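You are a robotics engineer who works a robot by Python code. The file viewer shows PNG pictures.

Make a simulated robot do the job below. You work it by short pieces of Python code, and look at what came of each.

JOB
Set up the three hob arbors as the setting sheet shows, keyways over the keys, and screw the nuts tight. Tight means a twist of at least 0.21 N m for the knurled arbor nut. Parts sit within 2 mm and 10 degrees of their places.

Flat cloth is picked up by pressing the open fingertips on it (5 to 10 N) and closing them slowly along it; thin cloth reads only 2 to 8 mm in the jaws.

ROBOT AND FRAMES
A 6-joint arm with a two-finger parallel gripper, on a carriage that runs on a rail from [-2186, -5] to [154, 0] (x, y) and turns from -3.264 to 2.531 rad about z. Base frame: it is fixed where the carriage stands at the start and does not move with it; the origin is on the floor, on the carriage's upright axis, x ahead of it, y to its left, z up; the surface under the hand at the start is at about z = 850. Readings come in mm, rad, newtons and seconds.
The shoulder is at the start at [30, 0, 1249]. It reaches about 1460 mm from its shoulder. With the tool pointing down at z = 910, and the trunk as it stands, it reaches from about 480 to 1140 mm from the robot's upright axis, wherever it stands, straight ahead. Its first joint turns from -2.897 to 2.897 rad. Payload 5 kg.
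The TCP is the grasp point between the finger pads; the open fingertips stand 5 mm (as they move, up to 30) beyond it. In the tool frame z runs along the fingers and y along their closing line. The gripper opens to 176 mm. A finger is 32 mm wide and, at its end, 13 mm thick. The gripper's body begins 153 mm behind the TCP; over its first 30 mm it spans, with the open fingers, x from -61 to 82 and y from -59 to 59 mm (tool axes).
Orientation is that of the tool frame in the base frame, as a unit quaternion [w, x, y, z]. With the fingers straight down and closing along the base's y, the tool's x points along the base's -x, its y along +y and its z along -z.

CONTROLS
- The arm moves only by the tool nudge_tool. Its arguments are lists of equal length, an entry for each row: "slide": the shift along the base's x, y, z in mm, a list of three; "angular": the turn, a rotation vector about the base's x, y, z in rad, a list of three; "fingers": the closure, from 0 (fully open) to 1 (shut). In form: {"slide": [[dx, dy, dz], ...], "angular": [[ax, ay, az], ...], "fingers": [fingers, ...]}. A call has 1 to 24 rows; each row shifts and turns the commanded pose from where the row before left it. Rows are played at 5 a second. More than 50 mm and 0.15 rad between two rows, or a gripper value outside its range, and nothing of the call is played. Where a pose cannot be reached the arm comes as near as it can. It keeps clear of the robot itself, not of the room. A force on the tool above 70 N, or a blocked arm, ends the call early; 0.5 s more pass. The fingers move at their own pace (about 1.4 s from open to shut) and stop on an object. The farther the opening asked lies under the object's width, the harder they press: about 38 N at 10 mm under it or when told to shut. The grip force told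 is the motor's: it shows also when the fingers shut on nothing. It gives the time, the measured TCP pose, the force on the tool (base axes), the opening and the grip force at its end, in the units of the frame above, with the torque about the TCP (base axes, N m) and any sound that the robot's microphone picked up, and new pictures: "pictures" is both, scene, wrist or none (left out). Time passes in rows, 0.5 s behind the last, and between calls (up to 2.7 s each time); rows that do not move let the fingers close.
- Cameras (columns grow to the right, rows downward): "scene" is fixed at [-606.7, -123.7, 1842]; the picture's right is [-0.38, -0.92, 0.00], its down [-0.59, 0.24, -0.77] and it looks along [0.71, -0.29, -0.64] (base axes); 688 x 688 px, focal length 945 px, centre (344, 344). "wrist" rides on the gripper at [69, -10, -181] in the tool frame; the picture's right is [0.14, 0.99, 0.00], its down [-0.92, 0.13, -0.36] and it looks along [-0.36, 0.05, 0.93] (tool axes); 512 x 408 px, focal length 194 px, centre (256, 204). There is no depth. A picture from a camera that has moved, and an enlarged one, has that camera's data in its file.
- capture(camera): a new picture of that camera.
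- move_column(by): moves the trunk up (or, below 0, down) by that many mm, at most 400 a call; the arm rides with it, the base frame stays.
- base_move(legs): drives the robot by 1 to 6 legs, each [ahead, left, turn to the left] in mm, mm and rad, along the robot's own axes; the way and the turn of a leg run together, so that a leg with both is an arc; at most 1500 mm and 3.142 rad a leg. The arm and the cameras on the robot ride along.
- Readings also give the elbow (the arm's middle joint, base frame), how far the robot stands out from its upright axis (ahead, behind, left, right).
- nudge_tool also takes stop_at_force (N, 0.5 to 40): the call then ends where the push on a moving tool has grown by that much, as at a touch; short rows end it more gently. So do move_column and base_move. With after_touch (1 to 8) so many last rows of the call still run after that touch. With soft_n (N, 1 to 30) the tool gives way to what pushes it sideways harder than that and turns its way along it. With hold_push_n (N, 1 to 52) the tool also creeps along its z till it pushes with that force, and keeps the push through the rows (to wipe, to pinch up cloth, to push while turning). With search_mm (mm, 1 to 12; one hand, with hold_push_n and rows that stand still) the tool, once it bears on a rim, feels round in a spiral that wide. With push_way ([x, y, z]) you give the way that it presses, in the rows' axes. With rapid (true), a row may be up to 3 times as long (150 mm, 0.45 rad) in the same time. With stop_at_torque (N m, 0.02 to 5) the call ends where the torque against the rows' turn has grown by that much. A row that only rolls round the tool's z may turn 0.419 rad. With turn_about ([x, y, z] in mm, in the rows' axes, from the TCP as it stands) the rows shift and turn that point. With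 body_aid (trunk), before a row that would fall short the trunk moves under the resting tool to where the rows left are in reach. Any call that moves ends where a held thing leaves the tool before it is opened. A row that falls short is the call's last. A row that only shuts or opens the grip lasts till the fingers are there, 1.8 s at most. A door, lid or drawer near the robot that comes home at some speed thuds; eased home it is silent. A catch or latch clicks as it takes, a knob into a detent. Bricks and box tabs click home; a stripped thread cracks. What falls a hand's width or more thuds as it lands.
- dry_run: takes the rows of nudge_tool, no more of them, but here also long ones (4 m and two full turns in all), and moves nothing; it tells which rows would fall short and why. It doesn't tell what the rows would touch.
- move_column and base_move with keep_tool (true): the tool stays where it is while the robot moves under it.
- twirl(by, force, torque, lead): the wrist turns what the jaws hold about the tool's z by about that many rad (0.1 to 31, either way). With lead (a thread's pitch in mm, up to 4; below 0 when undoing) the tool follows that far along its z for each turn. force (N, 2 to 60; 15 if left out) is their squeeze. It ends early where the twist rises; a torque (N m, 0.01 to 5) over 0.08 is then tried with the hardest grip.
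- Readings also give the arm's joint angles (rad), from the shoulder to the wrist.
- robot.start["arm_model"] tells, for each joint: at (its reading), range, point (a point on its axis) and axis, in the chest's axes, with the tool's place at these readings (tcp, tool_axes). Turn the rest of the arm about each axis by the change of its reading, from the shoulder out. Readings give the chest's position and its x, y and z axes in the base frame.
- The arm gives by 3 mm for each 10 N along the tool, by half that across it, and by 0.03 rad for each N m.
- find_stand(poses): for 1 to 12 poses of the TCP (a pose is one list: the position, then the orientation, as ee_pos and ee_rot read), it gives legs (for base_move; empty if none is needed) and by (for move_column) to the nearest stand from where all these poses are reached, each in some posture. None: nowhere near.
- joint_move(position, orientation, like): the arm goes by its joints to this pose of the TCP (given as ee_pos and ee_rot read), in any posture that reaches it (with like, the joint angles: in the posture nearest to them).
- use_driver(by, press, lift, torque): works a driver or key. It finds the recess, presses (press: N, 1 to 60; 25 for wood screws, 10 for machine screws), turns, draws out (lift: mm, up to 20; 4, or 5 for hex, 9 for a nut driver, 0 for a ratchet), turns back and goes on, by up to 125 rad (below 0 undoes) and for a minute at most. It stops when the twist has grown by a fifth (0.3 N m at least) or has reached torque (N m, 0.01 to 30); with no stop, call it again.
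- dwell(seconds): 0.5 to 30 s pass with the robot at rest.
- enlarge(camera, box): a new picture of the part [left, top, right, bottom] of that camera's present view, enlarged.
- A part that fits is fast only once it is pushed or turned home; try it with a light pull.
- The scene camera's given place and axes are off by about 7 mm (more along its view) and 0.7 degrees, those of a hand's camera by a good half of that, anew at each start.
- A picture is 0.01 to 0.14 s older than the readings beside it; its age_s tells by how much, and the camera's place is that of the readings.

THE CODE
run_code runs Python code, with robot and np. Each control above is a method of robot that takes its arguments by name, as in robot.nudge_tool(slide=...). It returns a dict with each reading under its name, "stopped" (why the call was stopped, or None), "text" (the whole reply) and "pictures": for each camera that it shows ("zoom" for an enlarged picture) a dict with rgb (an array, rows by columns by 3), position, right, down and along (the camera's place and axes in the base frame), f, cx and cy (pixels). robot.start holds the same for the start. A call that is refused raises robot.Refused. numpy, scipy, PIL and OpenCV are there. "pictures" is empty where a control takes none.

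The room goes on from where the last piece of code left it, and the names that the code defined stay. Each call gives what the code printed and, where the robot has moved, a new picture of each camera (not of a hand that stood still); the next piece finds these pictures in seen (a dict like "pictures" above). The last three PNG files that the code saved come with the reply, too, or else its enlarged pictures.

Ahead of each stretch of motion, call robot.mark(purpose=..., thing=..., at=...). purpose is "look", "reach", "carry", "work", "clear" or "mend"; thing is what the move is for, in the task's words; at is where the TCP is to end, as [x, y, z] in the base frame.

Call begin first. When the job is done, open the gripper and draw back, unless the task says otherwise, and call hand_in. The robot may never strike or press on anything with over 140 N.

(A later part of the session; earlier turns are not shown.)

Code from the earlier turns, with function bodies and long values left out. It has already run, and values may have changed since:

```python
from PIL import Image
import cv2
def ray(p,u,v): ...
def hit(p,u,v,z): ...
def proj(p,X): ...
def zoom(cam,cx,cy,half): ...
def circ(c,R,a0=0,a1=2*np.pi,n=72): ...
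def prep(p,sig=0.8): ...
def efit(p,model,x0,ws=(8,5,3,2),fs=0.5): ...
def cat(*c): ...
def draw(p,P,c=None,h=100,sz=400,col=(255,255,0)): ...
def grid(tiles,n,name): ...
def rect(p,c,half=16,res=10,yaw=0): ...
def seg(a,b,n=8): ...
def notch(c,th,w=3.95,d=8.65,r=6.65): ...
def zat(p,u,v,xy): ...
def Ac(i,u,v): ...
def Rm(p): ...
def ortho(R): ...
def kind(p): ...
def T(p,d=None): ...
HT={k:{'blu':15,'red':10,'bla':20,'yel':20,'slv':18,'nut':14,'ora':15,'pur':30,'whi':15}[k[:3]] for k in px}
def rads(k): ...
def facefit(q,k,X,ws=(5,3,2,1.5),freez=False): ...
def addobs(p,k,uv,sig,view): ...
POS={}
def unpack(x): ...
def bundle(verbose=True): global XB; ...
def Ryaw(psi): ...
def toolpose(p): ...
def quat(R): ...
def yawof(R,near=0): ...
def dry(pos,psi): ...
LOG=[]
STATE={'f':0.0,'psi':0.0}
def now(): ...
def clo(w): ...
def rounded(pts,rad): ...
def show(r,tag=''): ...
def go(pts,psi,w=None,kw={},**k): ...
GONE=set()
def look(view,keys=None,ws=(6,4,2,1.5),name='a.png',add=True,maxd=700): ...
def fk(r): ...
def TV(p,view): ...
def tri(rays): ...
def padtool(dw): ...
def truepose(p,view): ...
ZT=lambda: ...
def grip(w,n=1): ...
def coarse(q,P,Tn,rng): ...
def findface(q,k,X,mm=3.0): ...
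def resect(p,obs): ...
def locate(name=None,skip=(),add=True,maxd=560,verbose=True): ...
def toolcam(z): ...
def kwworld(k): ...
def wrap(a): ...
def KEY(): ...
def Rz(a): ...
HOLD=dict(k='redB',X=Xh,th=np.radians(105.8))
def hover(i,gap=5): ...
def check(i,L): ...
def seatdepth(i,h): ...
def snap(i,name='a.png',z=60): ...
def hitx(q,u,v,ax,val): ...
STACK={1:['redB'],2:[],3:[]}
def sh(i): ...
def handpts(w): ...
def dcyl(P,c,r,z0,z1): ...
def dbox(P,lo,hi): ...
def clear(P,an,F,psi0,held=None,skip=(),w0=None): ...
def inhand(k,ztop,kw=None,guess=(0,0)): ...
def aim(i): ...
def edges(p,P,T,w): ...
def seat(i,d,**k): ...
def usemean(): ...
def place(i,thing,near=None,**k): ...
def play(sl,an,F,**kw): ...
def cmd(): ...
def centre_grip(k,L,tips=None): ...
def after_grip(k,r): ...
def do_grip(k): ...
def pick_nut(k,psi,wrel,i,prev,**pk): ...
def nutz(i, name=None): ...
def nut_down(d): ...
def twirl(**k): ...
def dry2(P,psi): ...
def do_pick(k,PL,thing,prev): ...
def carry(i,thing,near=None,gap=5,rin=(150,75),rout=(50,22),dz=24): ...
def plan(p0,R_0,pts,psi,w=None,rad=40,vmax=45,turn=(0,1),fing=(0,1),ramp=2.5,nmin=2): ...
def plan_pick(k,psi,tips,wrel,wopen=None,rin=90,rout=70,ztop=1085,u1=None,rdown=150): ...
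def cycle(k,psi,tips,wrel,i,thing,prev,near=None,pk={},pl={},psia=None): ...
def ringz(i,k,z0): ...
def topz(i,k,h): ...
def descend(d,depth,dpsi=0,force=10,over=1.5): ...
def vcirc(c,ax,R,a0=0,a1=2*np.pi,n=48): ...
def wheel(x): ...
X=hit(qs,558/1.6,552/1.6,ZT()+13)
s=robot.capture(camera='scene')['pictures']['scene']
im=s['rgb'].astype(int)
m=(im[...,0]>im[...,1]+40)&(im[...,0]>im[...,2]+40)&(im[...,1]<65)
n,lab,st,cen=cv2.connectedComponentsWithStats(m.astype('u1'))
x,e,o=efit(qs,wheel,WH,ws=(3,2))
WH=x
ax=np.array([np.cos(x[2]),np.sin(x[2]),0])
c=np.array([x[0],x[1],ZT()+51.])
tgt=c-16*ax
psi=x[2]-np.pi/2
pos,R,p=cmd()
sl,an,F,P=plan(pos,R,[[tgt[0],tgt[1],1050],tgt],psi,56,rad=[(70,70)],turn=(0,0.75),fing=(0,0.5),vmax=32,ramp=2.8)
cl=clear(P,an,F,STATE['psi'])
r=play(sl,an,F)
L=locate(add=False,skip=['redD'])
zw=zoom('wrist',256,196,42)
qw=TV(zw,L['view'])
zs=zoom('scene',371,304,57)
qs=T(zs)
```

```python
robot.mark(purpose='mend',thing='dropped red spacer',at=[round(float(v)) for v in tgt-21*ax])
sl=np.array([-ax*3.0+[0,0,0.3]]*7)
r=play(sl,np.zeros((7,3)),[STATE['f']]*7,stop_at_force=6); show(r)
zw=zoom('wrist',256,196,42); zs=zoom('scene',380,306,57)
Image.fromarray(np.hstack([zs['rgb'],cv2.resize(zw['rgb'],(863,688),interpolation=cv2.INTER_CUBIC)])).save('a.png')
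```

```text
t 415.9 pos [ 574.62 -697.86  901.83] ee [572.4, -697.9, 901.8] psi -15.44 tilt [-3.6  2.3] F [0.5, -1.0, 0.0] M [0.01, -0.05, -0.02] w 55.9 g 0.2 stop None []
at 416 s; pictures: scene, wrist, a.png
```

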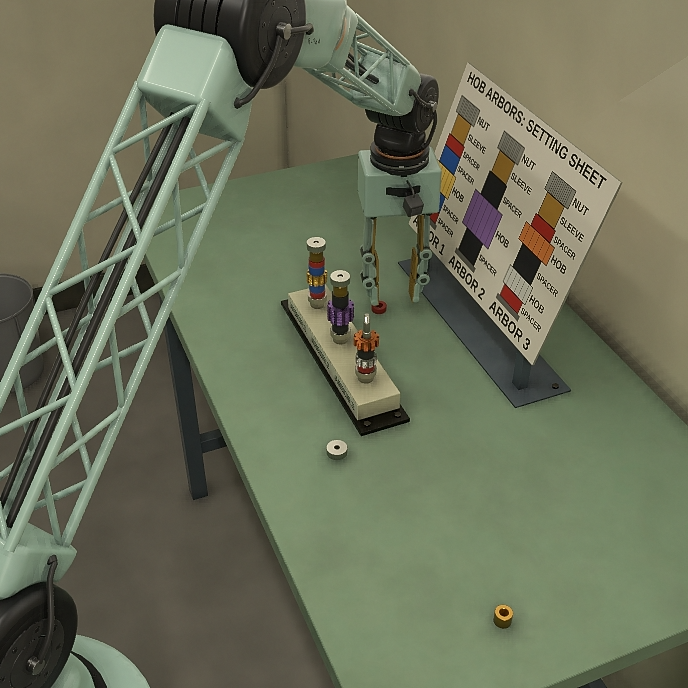

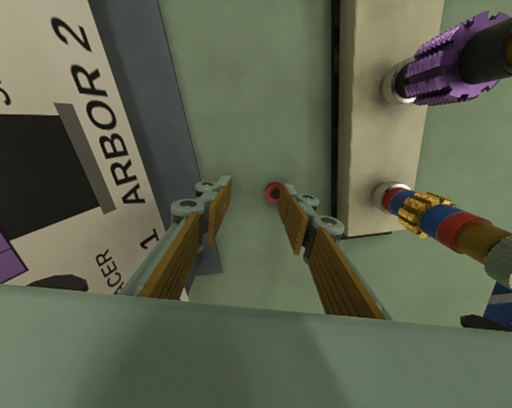

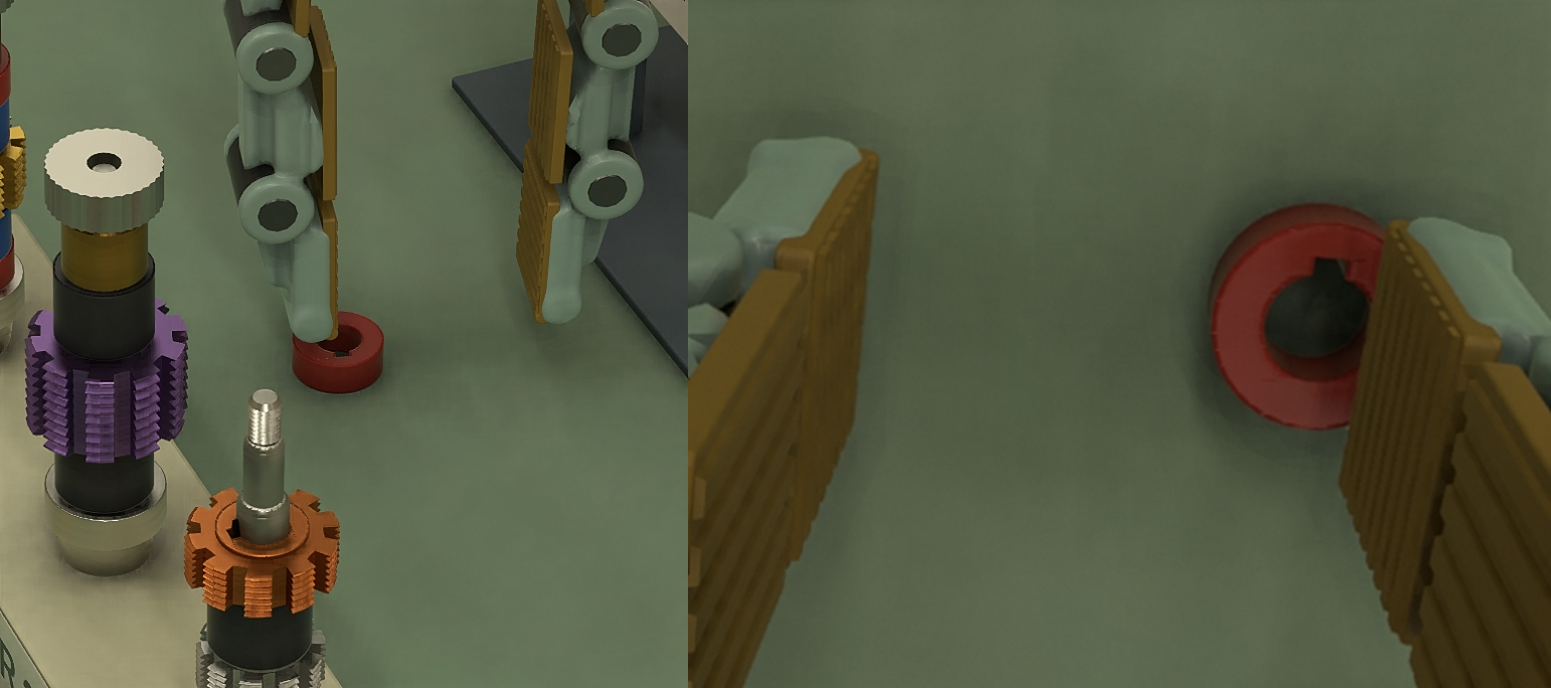

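```python
k='redD'; qs=T(zs); X=hit(qs,339,338,ZT()+10); X,sc,e,o,P=findface(qs,k,X,3); print(X,sc,e,o)
L=locate(add=False,skip=[k]); qw=TV(zw,L['view']); Xw,sc,e,o,Pw=findface(qw,k,X,3); print(Xw,sc,e,o)
a=hit(qw,(1331-688)/863*512,268/688*408,X[2]); th0=np.arctan2(a[1]-Xw[1],a[0]-Xw[0])
y,e2,o2=efit(qs,lambda y: notch(X,y[0],y[1],y[2]),[th0,3.9,8.7],ws=(2.5,2,1.5)); print('keyway wrist %.1f scene %.1f'%(np.degrees(th0),np.degrees(y[0])),y[1:])
grid([draw(qs,np.vstack([P[::2],notch(X,y[0],y[1],y[2])[0]]),h=60,sz=500),draw(qw,np.vstack([Pw[::2],notch(Xw,th0)[0]]),h=100,sz=500)],2,'a.png')
POS[k]=X; KWD=(th0+y[0])/2; _kww=kwworld
def kwworld(k): return KWD if k=='redD' else _kww(k)
GONE.discard(k)
pos,R,p=cmd(); tgt=np.array([X[0],X[1],ZT()+32.3])
sl,an,F,P=plan(pos,R,[[X[0],X[1],897],tgt],STATE['psi'],48,rad=[(10,6)],fing=(0.5,1),vmax=9,ramp=1.5)
cl=clear(P,an,F,STATE['psi']); print(len(sl),cl); assert all(v[0]>6 for v in cl.values())
robot.mark(purpose='mend',thing='dropped red spacer',at=[round(float(v)) for v in tgt])
r=play(sl,an,F); show(r)
zw=zoom('wrist',256,196,42); zs=zoom('scene',380,306,57)
Image.fromarray(np.hstack([zs['rgb'],cv2.resize(zw['rgb'],(863,688),interpolation=cv2.INTER_CUBIC)])).save('c.png')
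pt=(LOG[-1][1]+np.array(r['ee_pos']))/2; Xh,th,t=inhand(k,X[2]-pt[2],wrap(KWD-STATE['psi'])); print('tips',pt[2]-30-ZT())
```

```text
[ 580.7796334  -673.90270393  858.75092259] 0.9956134543423827 0.23030623032908926 0.5666666666666667
w060 [] res  V [0. 0. 0. 0. 0. 0.] true [ 574.62 -697.86  901.83] [-3.6  2.3]
[ 582.57621223 -673.93246447  858.75092259] 1.015898973125251 0.2825990696307386 0.8
keyway wrist 165.0 scene 164.1 [3.85756557 8.60153784]
6 {'redD': (10.9, np.float64(2.2)), 'block': (18.5, np.float64(6.0)), 'sheet': (19.9, np.float64(0.0)), 'arb1': (31.1, np.float64(4.0))}
 t 417.4 pos [ 580.35 -672.76  880.54] ee [579.5, -673.5, 880.9] psi -15.47 tilt [ 2.6 -6.3] F [-0.5, -0.4, -0.8] M [0.03, 0.01, 0.04] w 48.7 g 0.0 stop None []
keyway in hand -179.0 (expected -180.0) score 30.5 / 3.0
in hand [  0.31  -0.32 -21.97] scale 1.0118 0.24 0.81
tips 1.9694371770468706
at 417 s; pictures: scene, wrist, a.png, c.png
```

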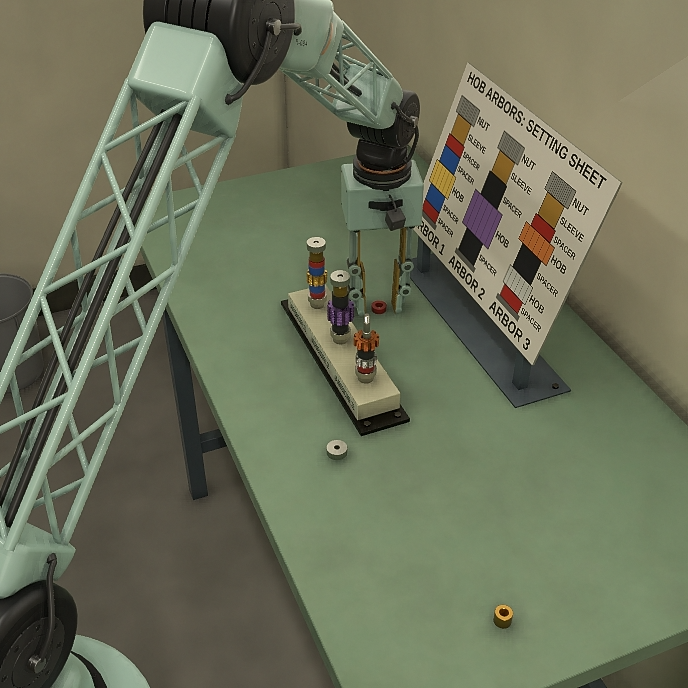

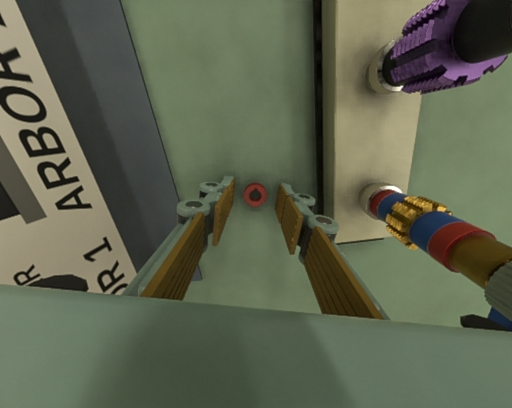

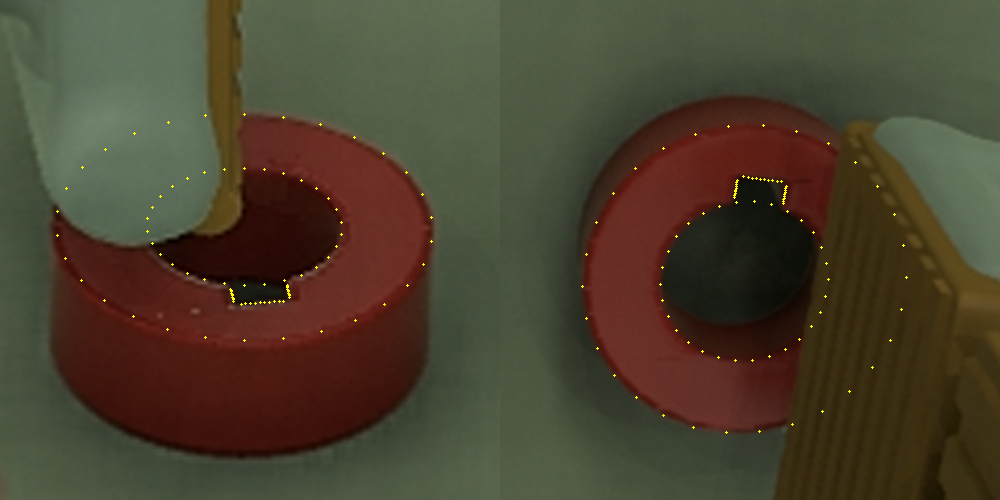

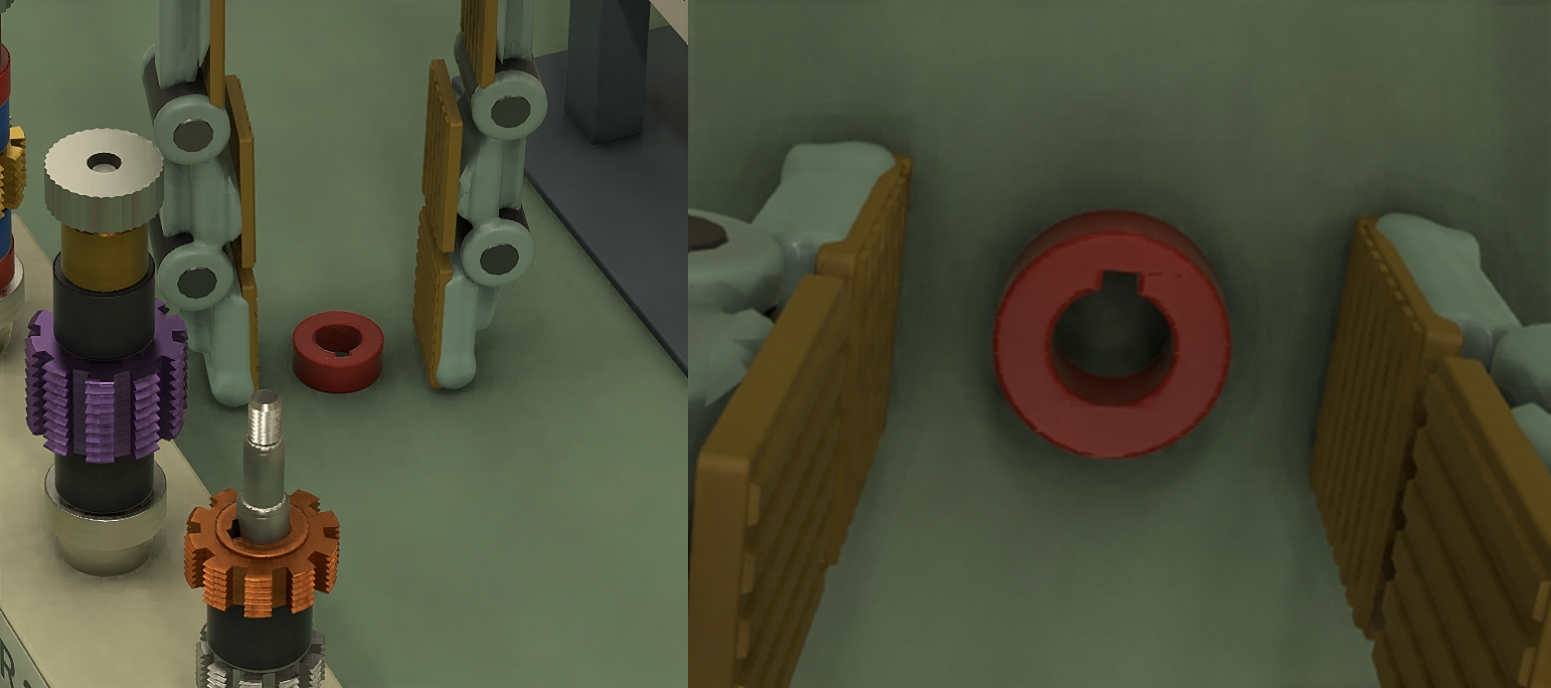

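```python
def carry(i,thing,near=None,gap=5,rin=(150,75),rout=(50,22),dz=24,vmax=30,ramp=4):
    if near is not None: HOLD['near']=np.radians(near)
    tgt,psi=hover(i,gap); pos,R,p=cmd()
    pts=[[pos[0],pos[1],tgt[2]+dz],tgt+[0,0,dz],tgt]
    sl,an,F,P=plan(pos,R,pts,psi,rad=[rin,rout],turn=(0.06,0.92),vmax=vmax,ramp=ramp)
    cl=clear(P,an,F,STATE['psi'],held=HOLD); print(len(sl),'rows',cl)
    bad=[k for k,v in cl.items() if v[0]<(9 if not(k=='arb%d'%i and v[1]>len(sl)-3) else 3.5)]
    if bad or len(sl)>24: print('TOO CLOSE or long',bad); return None
    robot.mark(purpose='carry',thing=thing,at=[round(float(v)) for v in tgt-[0,0,gap+seatdepth(i,sh(i))]])
    r=play(sl,an,F); show(r,'carry')
    if r['stopped']: return None
    return aim(i)
r=grip(13); after_grip('redD',r)
if abs(r['gripper_width']-26)<2 and r['finger_force']>30:
    ok=place(3,'red spacer onto arbor 3',near=-90,rin=(100,60),vmax=28)
```

```text
grip t 418.4 pos [ 580.21 -672.62  880.96] ee [579.4, -673.4, 881.2] psi -15.47 tilt [ 3.  -6.1] F [-0.5, 0.0, 0.4] M [-0.04, -0.02, 0.0] w 25.2 g 37.0 stop None []
keyway in hand -178.7 (expected -180.0) score 25.8 / 3.0
in hand [  0.13   0.23 -22.21] scale 0.9924 0.4 0.61
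19 rows {'arb3': (6.7, np.float64(19.0)), 'block': (27.9, np.float64(0.0)), 'arb2': (31.3, np.float64(13.6))}
carry t 422.7 pos [ 386.15 -563.61 1050.79] ee [385.3, -563.4, 1050.1] psi -90.34 tilt [-0.3 -4.2] F [0.2, -0.7, -1.0] M [-0.01, 0.05, 0.01] w 25.2 g 37.7 stop None []
w062 ['nutB', 'nutT1', 'nutT2'] res [0.1 0.2 0.2] V [-0.68  0.37 -1.07  0.85  0.02 -1.6 ] true [ 385.35 -563.11 1049.66] [-0.3 -3.3]
keyway in hand -178.8 (expected -179.3) score 56.5 / 8.6
in hand [  0.39   0.14 -22.21] scale 1.0096 0.23 0.79
bottom-tip [ 0.73 -0.12  7.24]
dpsi -0.07
descend t 425.5 pos [ 385.4  -562.01 1003.17] ee [385.1, -563.9, 1001.9] psi -90.43 tilt [ 1.2 -5.2] F [2.5, -1.2, 9.4] M [-0.04, -0.07, -0.02] w 25.2 g 37.5 stop None []
left to seat -0.21
SEATED
at 426 s; pictures: scene, wrist, b.png, a.png
```

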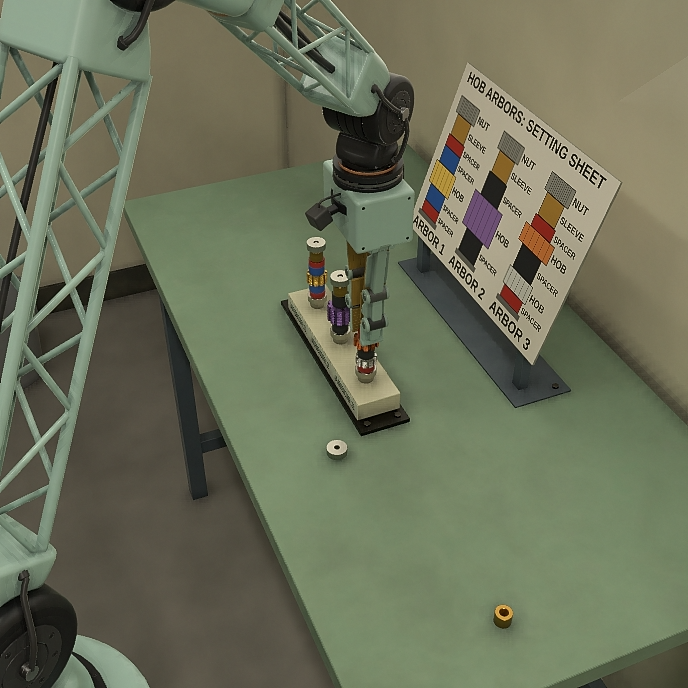

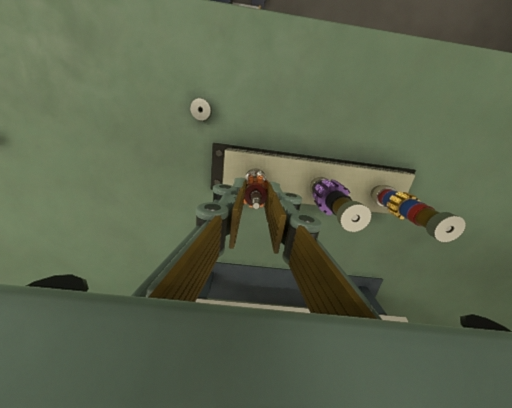

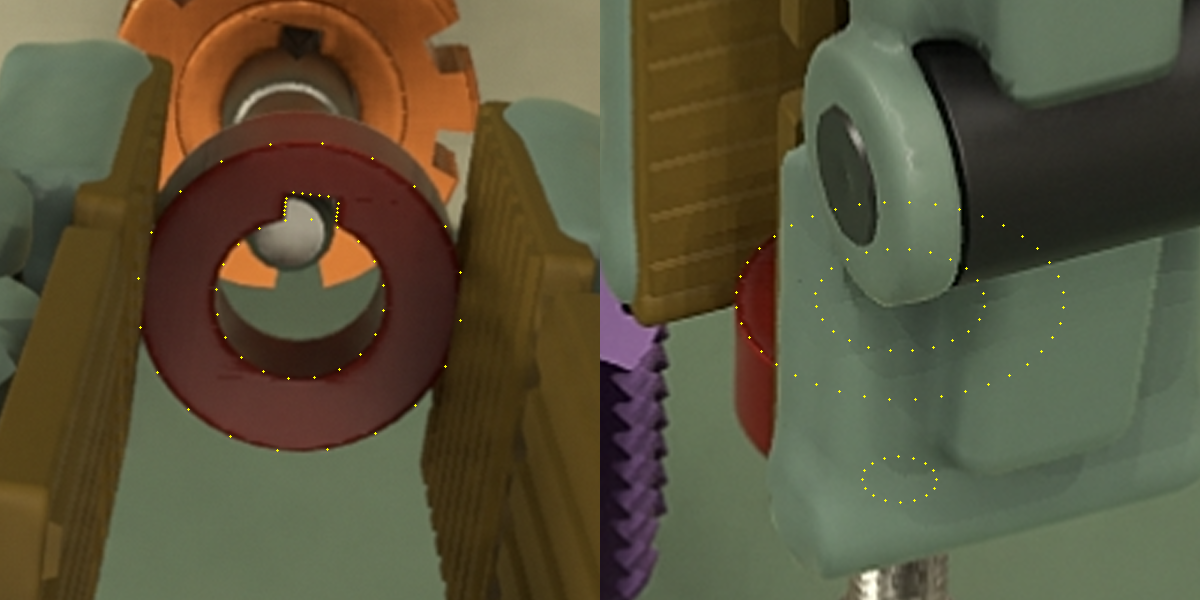

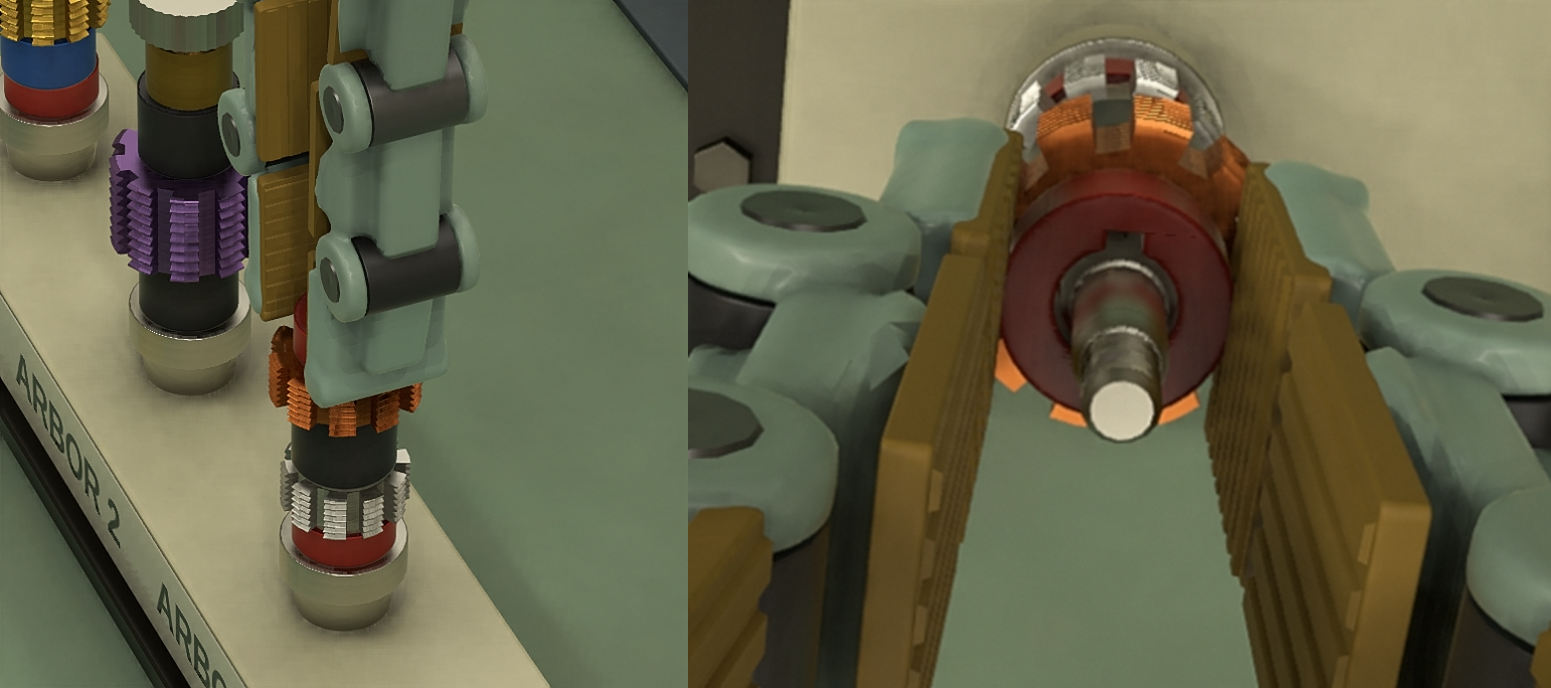

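```python
ok=cycle('slvC',-90,4.5,42,3,'sleeve','red spacer on arbor 3',psia=-90,pk=dict(rin=120,rout=70),pl=dict(rin=(150,120),vmax=32,ramp=3.5))
```

```text
17 rows {'arb3': (1.3, np.float64(0.0)), 'slvC': (9.0, np.float64(17.0)), 'arb2': (33.7, np.float64(0.0))}
TOO CLOSE ['arb3']
at 426 s; pictures: none, as the robot has not moved
```

```python
sl,an,F,tgt=plan_pick('slvC',np.radians(-90),4.5,42,rin=120,rout=70)
sl[0,2]+=2.5; sl[1,2]-=1.0; sl[2,2]-=1.5
r=do_pick('slvC',(sl,an,F,tgt),'sleeve for arbor 3','red spacer on arbor 3')
if r is not None and abs(r['gripper_width']-22)<2:
    HOLD['psi']=np.radians(-90); ok=place(3,'sleeve onto arbor 3',rin=(150,120),vmax=32,ramp=3.5)
```

```text
17 rows {'arb3': (1.3, np.float64(0.0)), 'slvC': (9.0, np.float64(17.0)), 'arb2': (33.7, np.float64(0.0))}
open t 426.3 pos [ 384.75 -563.41 1001.42] ee [383.9, -563.1, 1001.6] psi -90.40 tilt [5.2 2. ] F [0.9, -0.6, 0.6] M [0.01, 0.02, 0.0] w 42.2 g 0.0 stop None []
reach t 430.2 pos [ -42.9  -558.18  882.54] ee [-44.0, -558.8, 883.0] psi -90.24 tilt [ 2.1 -0.2] F [0.8, 0.8, 1.1] M [-0.02, 0.05, 0.01] w 40.4 g 0.0 stop None []
w063 [] res  V [0. 0. 0. 0. 0. 0.] true [ -42.9  -558.18  882.54] [ 2.1 -0.2]
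part in tool [-0.3  -1.77 15.78] tips above table 3.8
grip t 430.9 pos [ -42.96 -558.16  882.46] ee [-44.1, -558.8, 882.9] psi -90.24 tilt [ 1.8 -0.6] F [0.5, 0.5, 0.2] M [-0.03, -0.01, 0.01] w 21.5 g 37.8 stop None []
in hand [ -0.44   0.15 -15.71] scale 0.9969 0.25 0.98
22 rows {'arb3': (6.7, np.float64(22.0))}
carry t 435.8 pos [ 385.09 -563.53 1050.3 ] ee [385.6, -563.2, 1050.9] psi -90.28 tilt [ 2.9 -1. ] F [0.5, 0.3, -0.6] M [-0.04, -0.03, -0.01] w 21.5 g 37.7 stop None []
w065 ['nutB', 'nutT1', 'nutT2'] res [0.  0.2 0.3] V [-0.8   0.39  0.55  0.23 -0.14  0.52] true [ 384.36 -563.1  1050.84] [ 3.  -0.8]
in hand [ -0.43   0.15 -15.71] scale 0.9943 0.0 0.99
bottom-tip [-0.14  0.8   6.91]
dpsi 0.00
descend t 438.1 pos [ 385.43 -564.08 1013.54] ee [385.0, -563.7, 1014.8] psi -90.29 tilt [2.1 2.6] F [0.2, 4.0, 4.8] M [0.09, 0.02, 0.02] w 21.5 g 37.4 stop None []
left to seat -0.07
SEATED
at 438 s; pictures: scene, wrist, b.png, a.png
```

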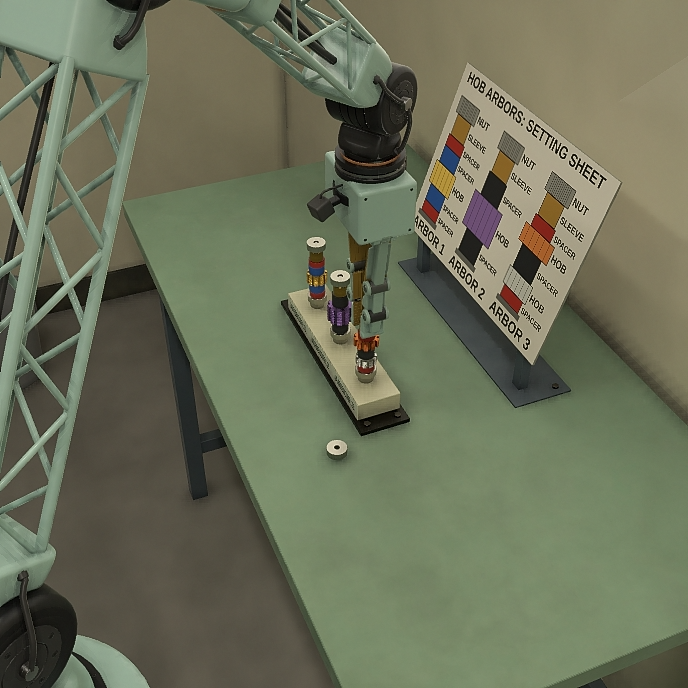

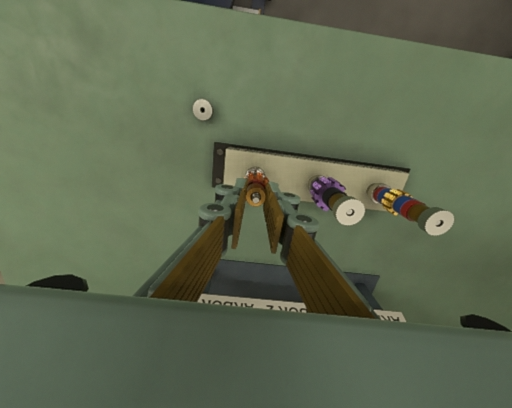

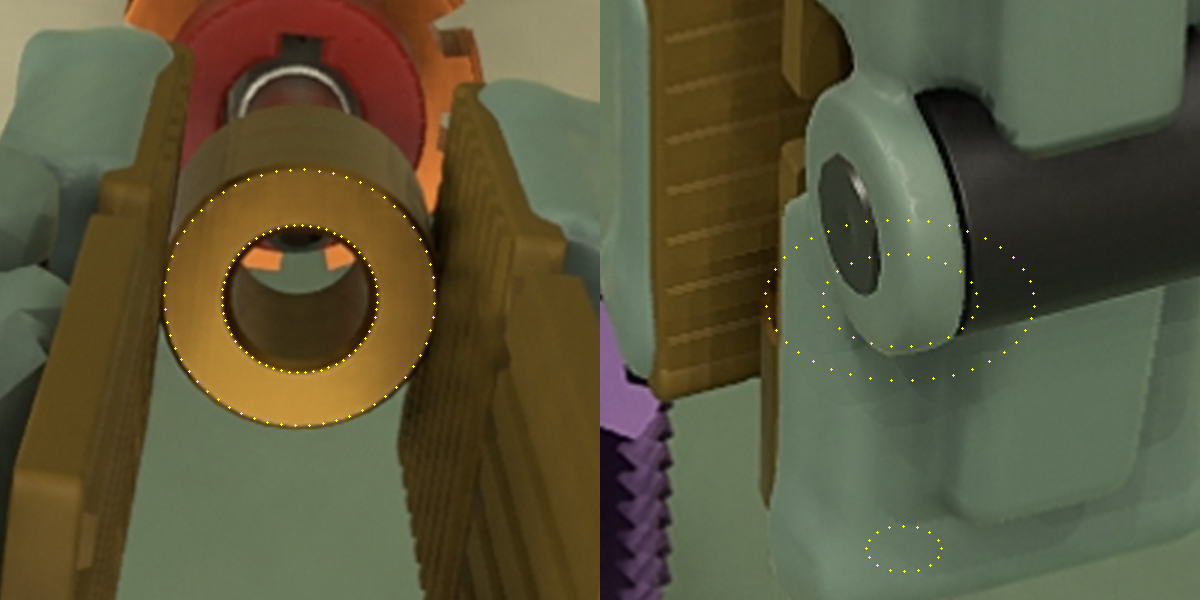

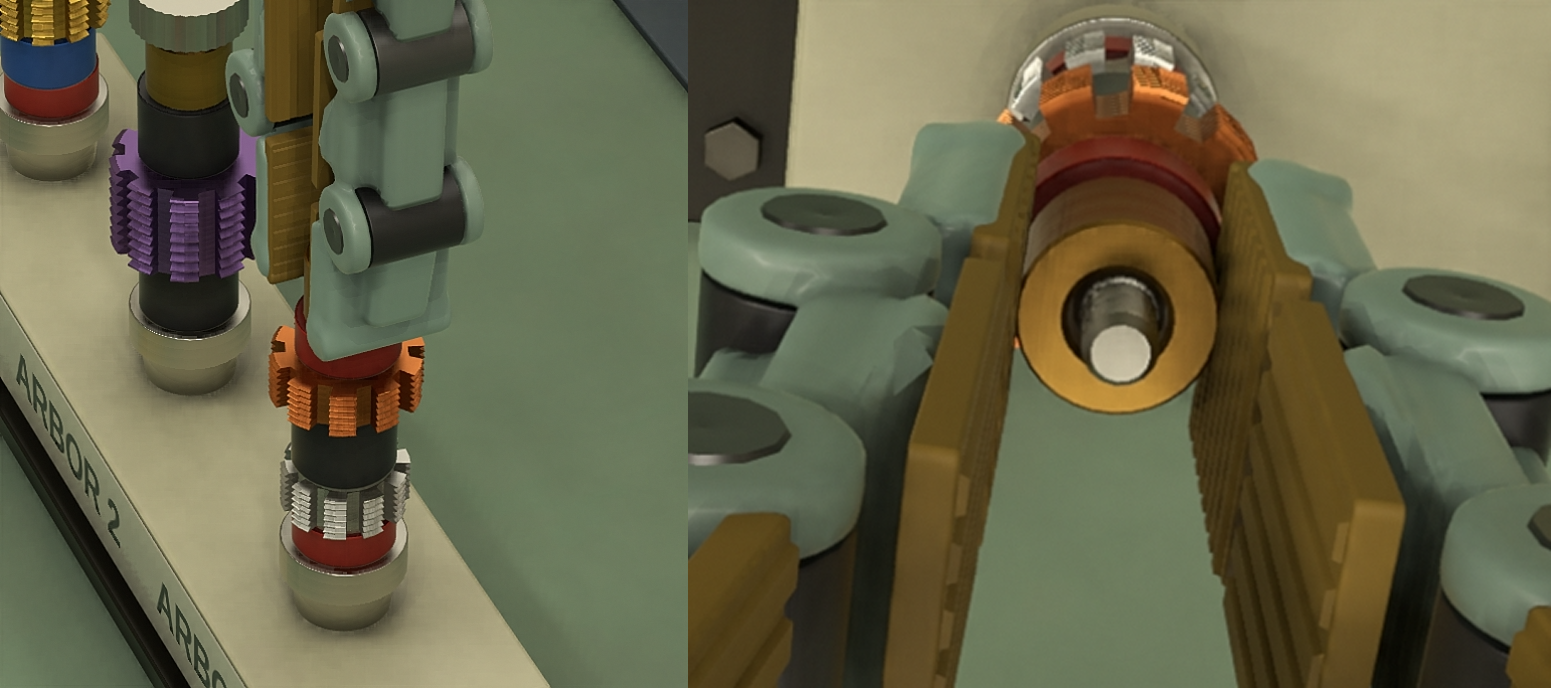

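```python
PL=plan_pick('nutB',np.radians(-80),3.5,38,rin=40,rout=50)
assert all(v[0]>10 for n,v in STATE['cl'].items() if n not in('nutB','arb3'))
r=pick_nut('nutB',-80,38,3,'sleeve on arbor 3',rin=40,rout=50)
HOLD['psi']=np.radians(-80)
d=carry(3,'nut onto arbor 3',gap=6,rin=(110,45),vmax=30,ramp=3.5)
if d is not None and np.hypot(*d[:2])<3.5 and d[2]>2 and HOLD['L']['n']>=2:
    r=nut_down(d); dn,L=nutz(3,'a.png')
```

```text
11 rows {'arb3': (6.1, np.float64(0.0)), 'nutB': (9.0, np.float64(10.8)), 'block': (32.4, np.float64(11.0))}
11 rows {'arb3': (6.1, np.float64(0.0)), 'nutB': (9.0, np.float64(10.8)), 'block': (32.4, np.float64(11.0))}
open t 439.1 pos [ 385.25 -564.01 1013.53] ee [384.8, -563.7, 1014.8] psi -90.30 tilt [1.7 1.3] F [1.2, 0.1, 0.0] M [0.0, 0.01, -0.02] w 37.7 g 0.0 stop None []
reach t 441.8 pos [ 291.22 -478.39  881.09] ee [291.5, -477.6, 881.3] psi -80.11 tilt [ 3.  -1.8] F [0.2, -0.1, 0.2] M [-0.04, 0.0, -0.03] w 47.3 g 0.1 stop None []
w066 [] res  V [0. 0. 0. 0. 0. 0.] true [ 291.22 -478.39  881.09] [ 3.  -1.8]
in hand [ -0.57   0.04 -18.34] scale 0.9974 0.19 0.87
tips 2.3357285455253987 [ -0.42652305  -0.56871971 -18.33333919]
grip t 442.7 pos [ 292.04 -478.23  880.3 ] ee [290.8, -478.2, 881.1] psi -80.12 tilt [ 3.2 -2. ] F [-0.6, -0.2, -0.4] M [0.02, 0.01, 0.01] w 29.0 g 37.6 stop None []
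in hand [ -0.05   0.07 -17.55] scale 0.9915 0.14 0.85
14 rows {'arb3': (5.7, np.float64(14.0)), 'block': (31.5, np.float64(1.2))}
carry t 446.0 pos [ 385.02 -563.11 1045.7 ] ee [386.8, -563.0, 1046.4] psi -80.07 tilt [ 3.9 -4.8] F [0.5, 0.0, -1.0] M [-0.03, 0.02, 0.0] w 29.0 g 38.2 stop None []
w068 ['nutT1', 'nutT2'] res [0.2 0.2] V [ 0.09 -0.    0.99 -0.18 -0.97  0.36] true [ 385.3  -563.14 1046.73] [ 4.9 -5. ]
in hand [ -0.06   0.07 -17.55] scale 0.9926 0.21 0.83
bottom-tip [0.77 0.26 4.96]
dpsi 0.00
down t 448.2 pos [ 385.07 -563.26 1035.68] ee [386.0, -562.1, 1036.0] psi -80.09 tilt [ 3.7 -4.5] F [0.3, -0.8, 0.1] M [-0.01, 0.02, -0.01] w 29.0 g 37.3 stop stopped in row 9: the force on the tool changed by as much as was asked; the commanded pose now lies on the row's line, as far along as the tool got []
nut top - tip (wrist, held height) [-0.07  0.3   8.19] scale 0.99 tcp-tip [-0.23  0.23 25.74] tilt [ 3.7 -4.5]
at 448 s; pictures: scene, wrist, b.png, a.png
```

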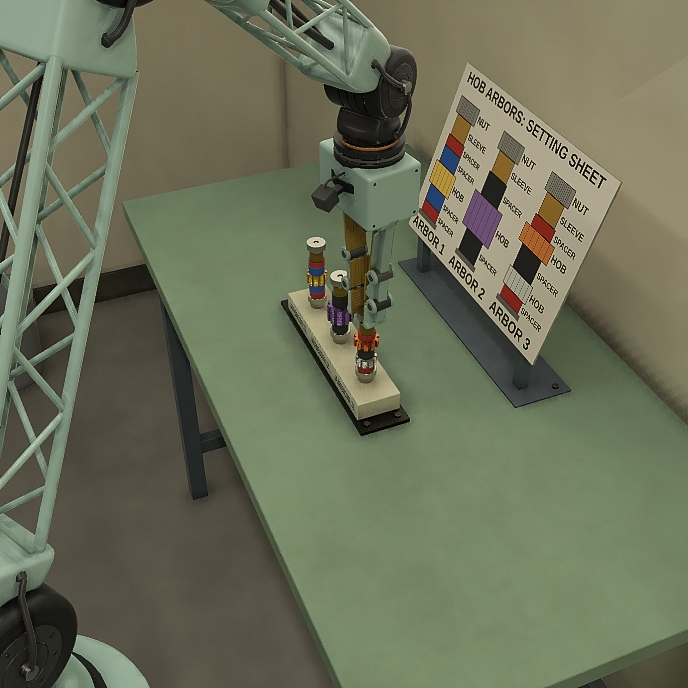

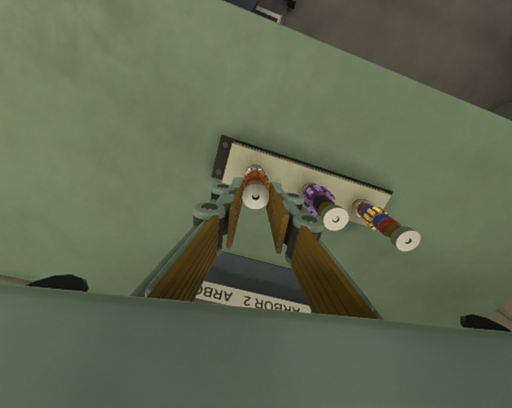

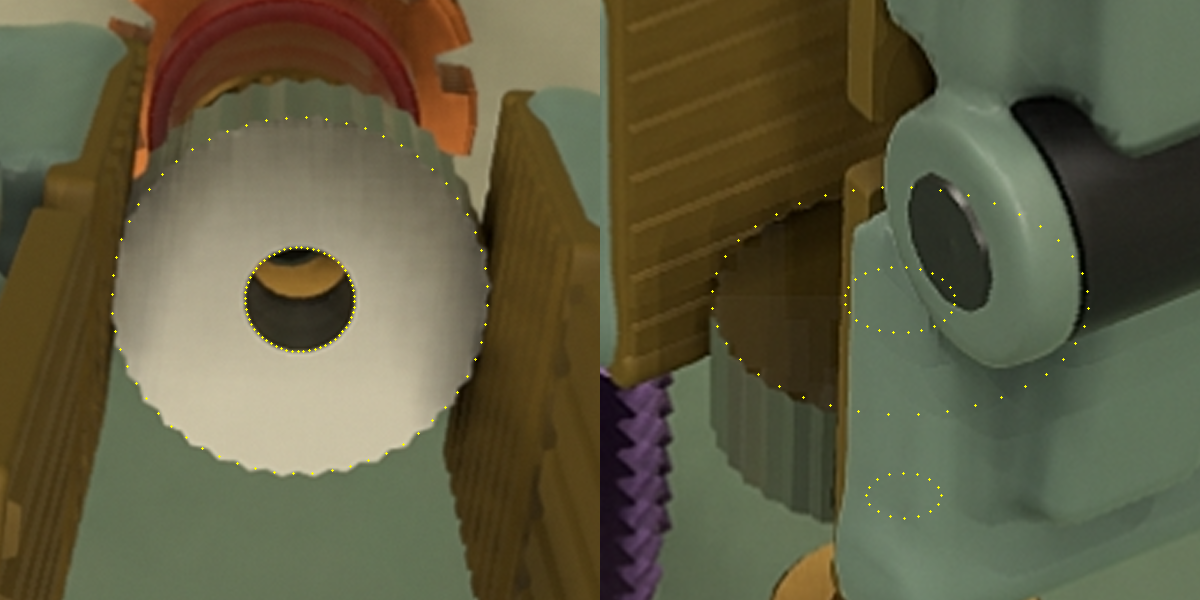

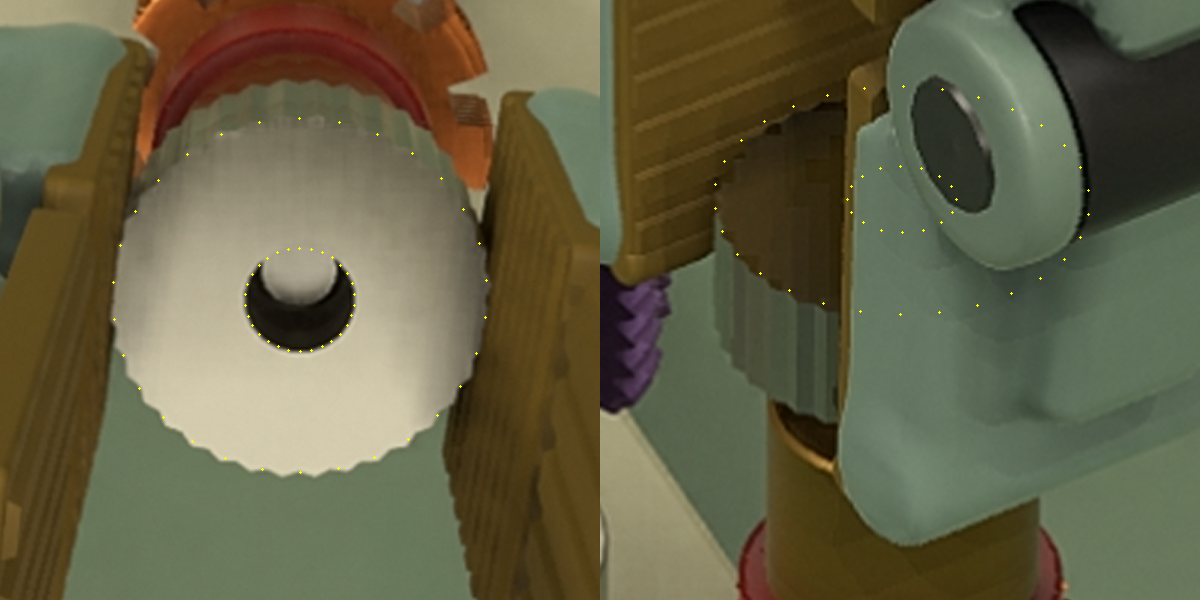

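```python
robot.mark(purpose='work',thing='nut on arbor 3',at=[385,-563,1031])
r=twirl(by=31,force=15,torque=0.32,lead=1.25); tot=r['fingers rolled']
t1=ringz(3,'nutB',2.8)
if r['stopped'] is None and 15<tot<25:
    r=twirl(by=31-tot,force=15,torque=0.32,lead=1.25); tot+=r['fingers rolled']
print('total',tot)
Image.fromarray(np.hstack([t1,ringz(3,'nutB',2.3)])).save('a.png')
```

```text
clock: 514.6
ee_pos: [384.6, -563.9, 1031.8]
ee_rot: [0.001, 0.965, -0.263, -0.003]
ft_force: [-0.2, 0.7, 0.3]
mean force: [0.05, 0.23, 0.1]
moment: [-0.01, 0.0, 0.0]
gripper_width: 44.0
finger_force: 0.1
joint angles: [1.007, 0.377, 0.0, 1.902, -0.007, 0.864, 2.67]
elbow: [181.6, -238.2, 1634.8]
trunk travel left (down, up): [-15.0, 335.0]
robot x, y, heading: [0.2, -1.3, -0.002]
stands out: [471.0, 2416.0, 324.0, 635.0]
chest position: [-0.6, 0.2, 1047.7]
chest axes: [[1.0, 0.0, 0.0], [0.0, 1.0, 0.0], [0.0, 0.0, 1.0]]
fingers rolled: 21.118
strokes: 8
twirl t 514.6 pos [ 386.65 -564.97 1031.2 ] ee [384.6, -563.9, 1031.8] psi -210.52 tilt [-5.  -1.1] F [-0.2, 0.7, 0.3] M [-0.01, 0.0, 0.0] w 44.0 g 0.1 stop None []
nut top over tip 3.18 1.001 0.24 1.0
clock: 544.2
ee_pos: [385.4, -564.1, 1027.2]
ee_rot: [-0.002, 0.385, 0.923, -0.002]
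ft_force: [0.0, -0.5, 1.0]
mean force: [0.09, 0.03, -0.08]
moment: [-0.01, 0.0, 0.03]
gripper_width: 44.0
finger_force: 0.0
joint angles: [1.007, 0.379, 0.0, 1.906, -0.005, 0.857, -0.213]
elbow: [180.0, -239.5, 1638.2]
trunk travel left (down, up): [-15.0, 335.0]
robot x, y, heading: [0.2, -1.3, -0.002]
stands out: [456.0, 2416.0, 324.0, 635.0]
chest position: [-0.6, 0.2, 1047.7]
chest axes: [[1.0, 0.0, 0.0], [0.0, 1.0, 0.0], [0.0, 0.0, 1.0]]
fingers rolled: 4.102
strokes: 4
stopped: the twist at the wrist rose to the torque asked for
twirl t 544.2 pos [ 385.25 -563.09 1028.04] ee [385.4, -564.1, 1027.2] psi -45.39 tilt [-4.4 -1.9] F [0.0, -0.5, 1.0] M [-0.01, 0.0, 0.03] w 44.0 g 0.0 stop the twist at the wrist rose to the torque asked for []
total 25.22
nut top over tip 2.32 1.002 0.01 1.0
at 544 s; pictures: scene, wrist, a.png
```

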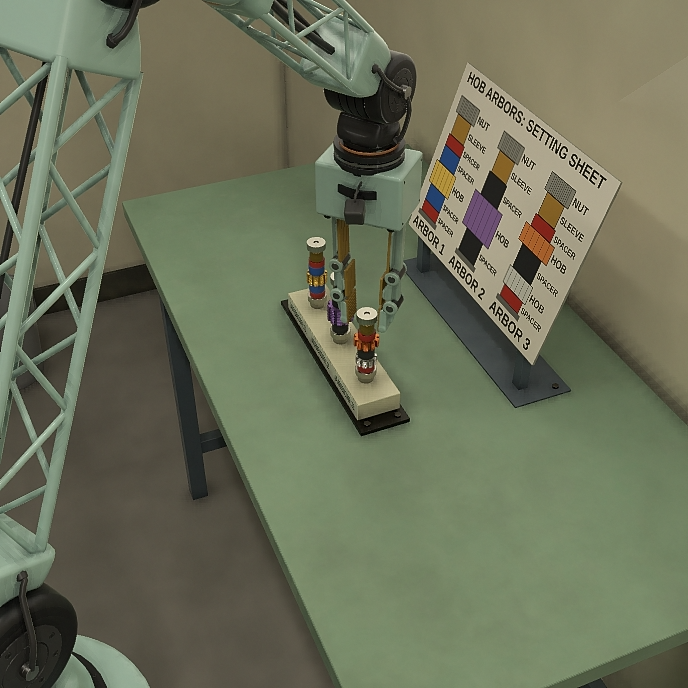

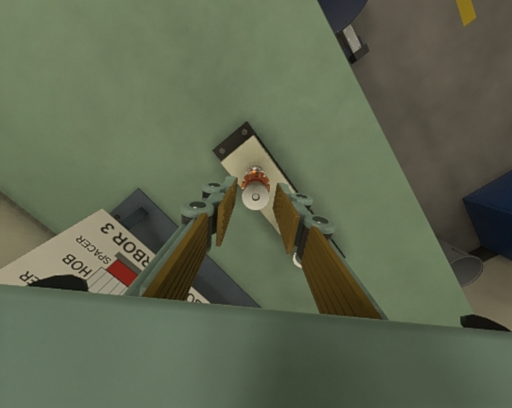

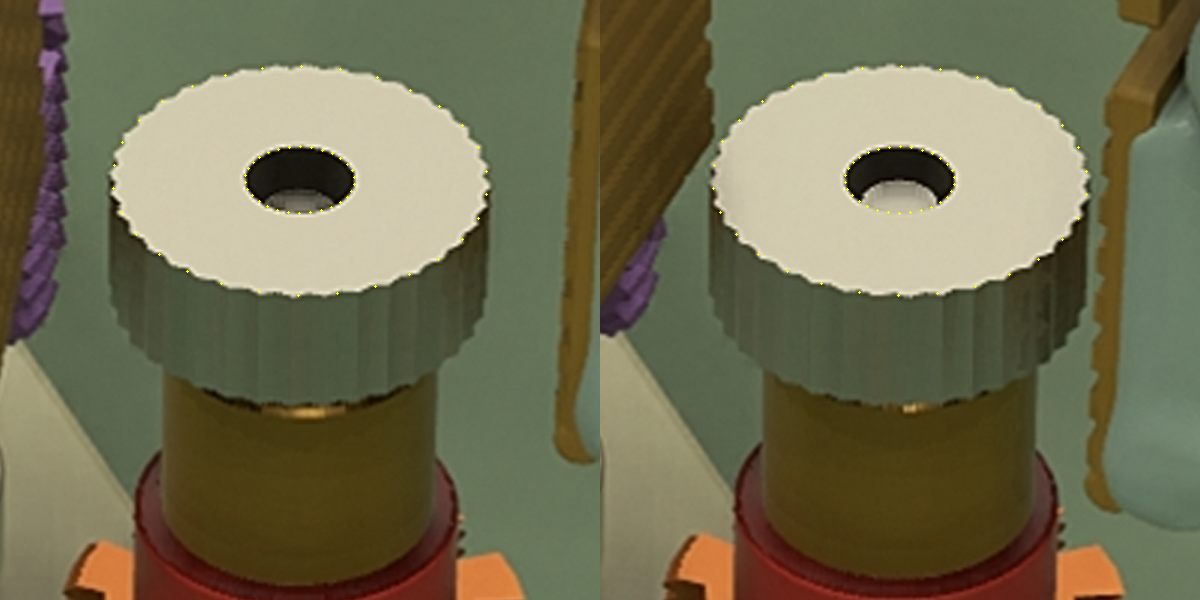

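```python
STACK[3].append('nutB')
pos,R,p=cmd(); tgt=np.array([300,-560,1230.])
sl,an,F,P=plan(pos,R,[[pos[0],pos[1],1130],tgt],STATE['psi'],176,rad=[(70,70)],fing=(0.15,1),vmax=32,ramp=2.8)
print(len(sl),clear(P,an,F,STATE['psi']))
robot.mark(purpose='clear',thing='finished arbors',at=tgt.tolist())
r=play(sl,an,F); show(r)
g=zoom('scene',342,310,80); Image.fromarray(cv2.resize(g['rgb'],None,fx=2,fy=2,interpolation=cv2.INTER_CUBIC)).save('a.png')
Image.fromarray(np.hstack([ringz(1,'nutA',2.3),ringz(2,'nutC',2.3),ringz(3,'nutB',2.3)])).save('b.png')
for i in(1,2,3):
    h=0;out=[]
    for k in STACK[i]:
        h+=HT[k]
        if k[:3] in('red','blu','bla'): out.append((k,h,round(topz(i,k,h)[0],2)))
    print(i,STACK[i],out)
```

```text
10 {'arb3': (6.6, np.float64(0.0))}
 t 546.6 pos [ 300.63 -560.19 1232.46] ee [299.6, -561.3, 1232.4] psi -45.17 tilt [-0.4 -1.9] F [-0.5, 0.0, -0.4] M [-0.01, 0.02, -0.01] w 176.5 g 0.1 stop None []
nut top over tip 2.32 1.001 0.02 1.0
nut top over tip 2.44 1.001 0.02 1.0
nut top over tip 2.32 1.001 0.01 1.0
1 ['redB', 'blueB', 'yellow', 'blueA', 'redA', 'slvA', 'nutA'] [('redB', 10, np.float64(10.11)), ('blueB', 25, np.float64(24.52)), ('blueA', 60, np.float64(60.37)), ('redA', 70, np.float64(70.25))]
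2 ['blackB', 'purple', 'blackA', 'slvB', 'nutC'] [('blackB', 20, np.float64(20.22)), ('blackA', 70, np.float64(71.86))]
3 ['redC', 'white', 'blackC', 'orange', 'redD', 'slvC', 'nutB'] [('redC', 10, np.float64(8.77)), ('blackC', 45, np.float64(44.99)), ('redD', 70, np.float64(69.84))]
at 547 s; pictures: scene, wrist, a.png, b.png
```

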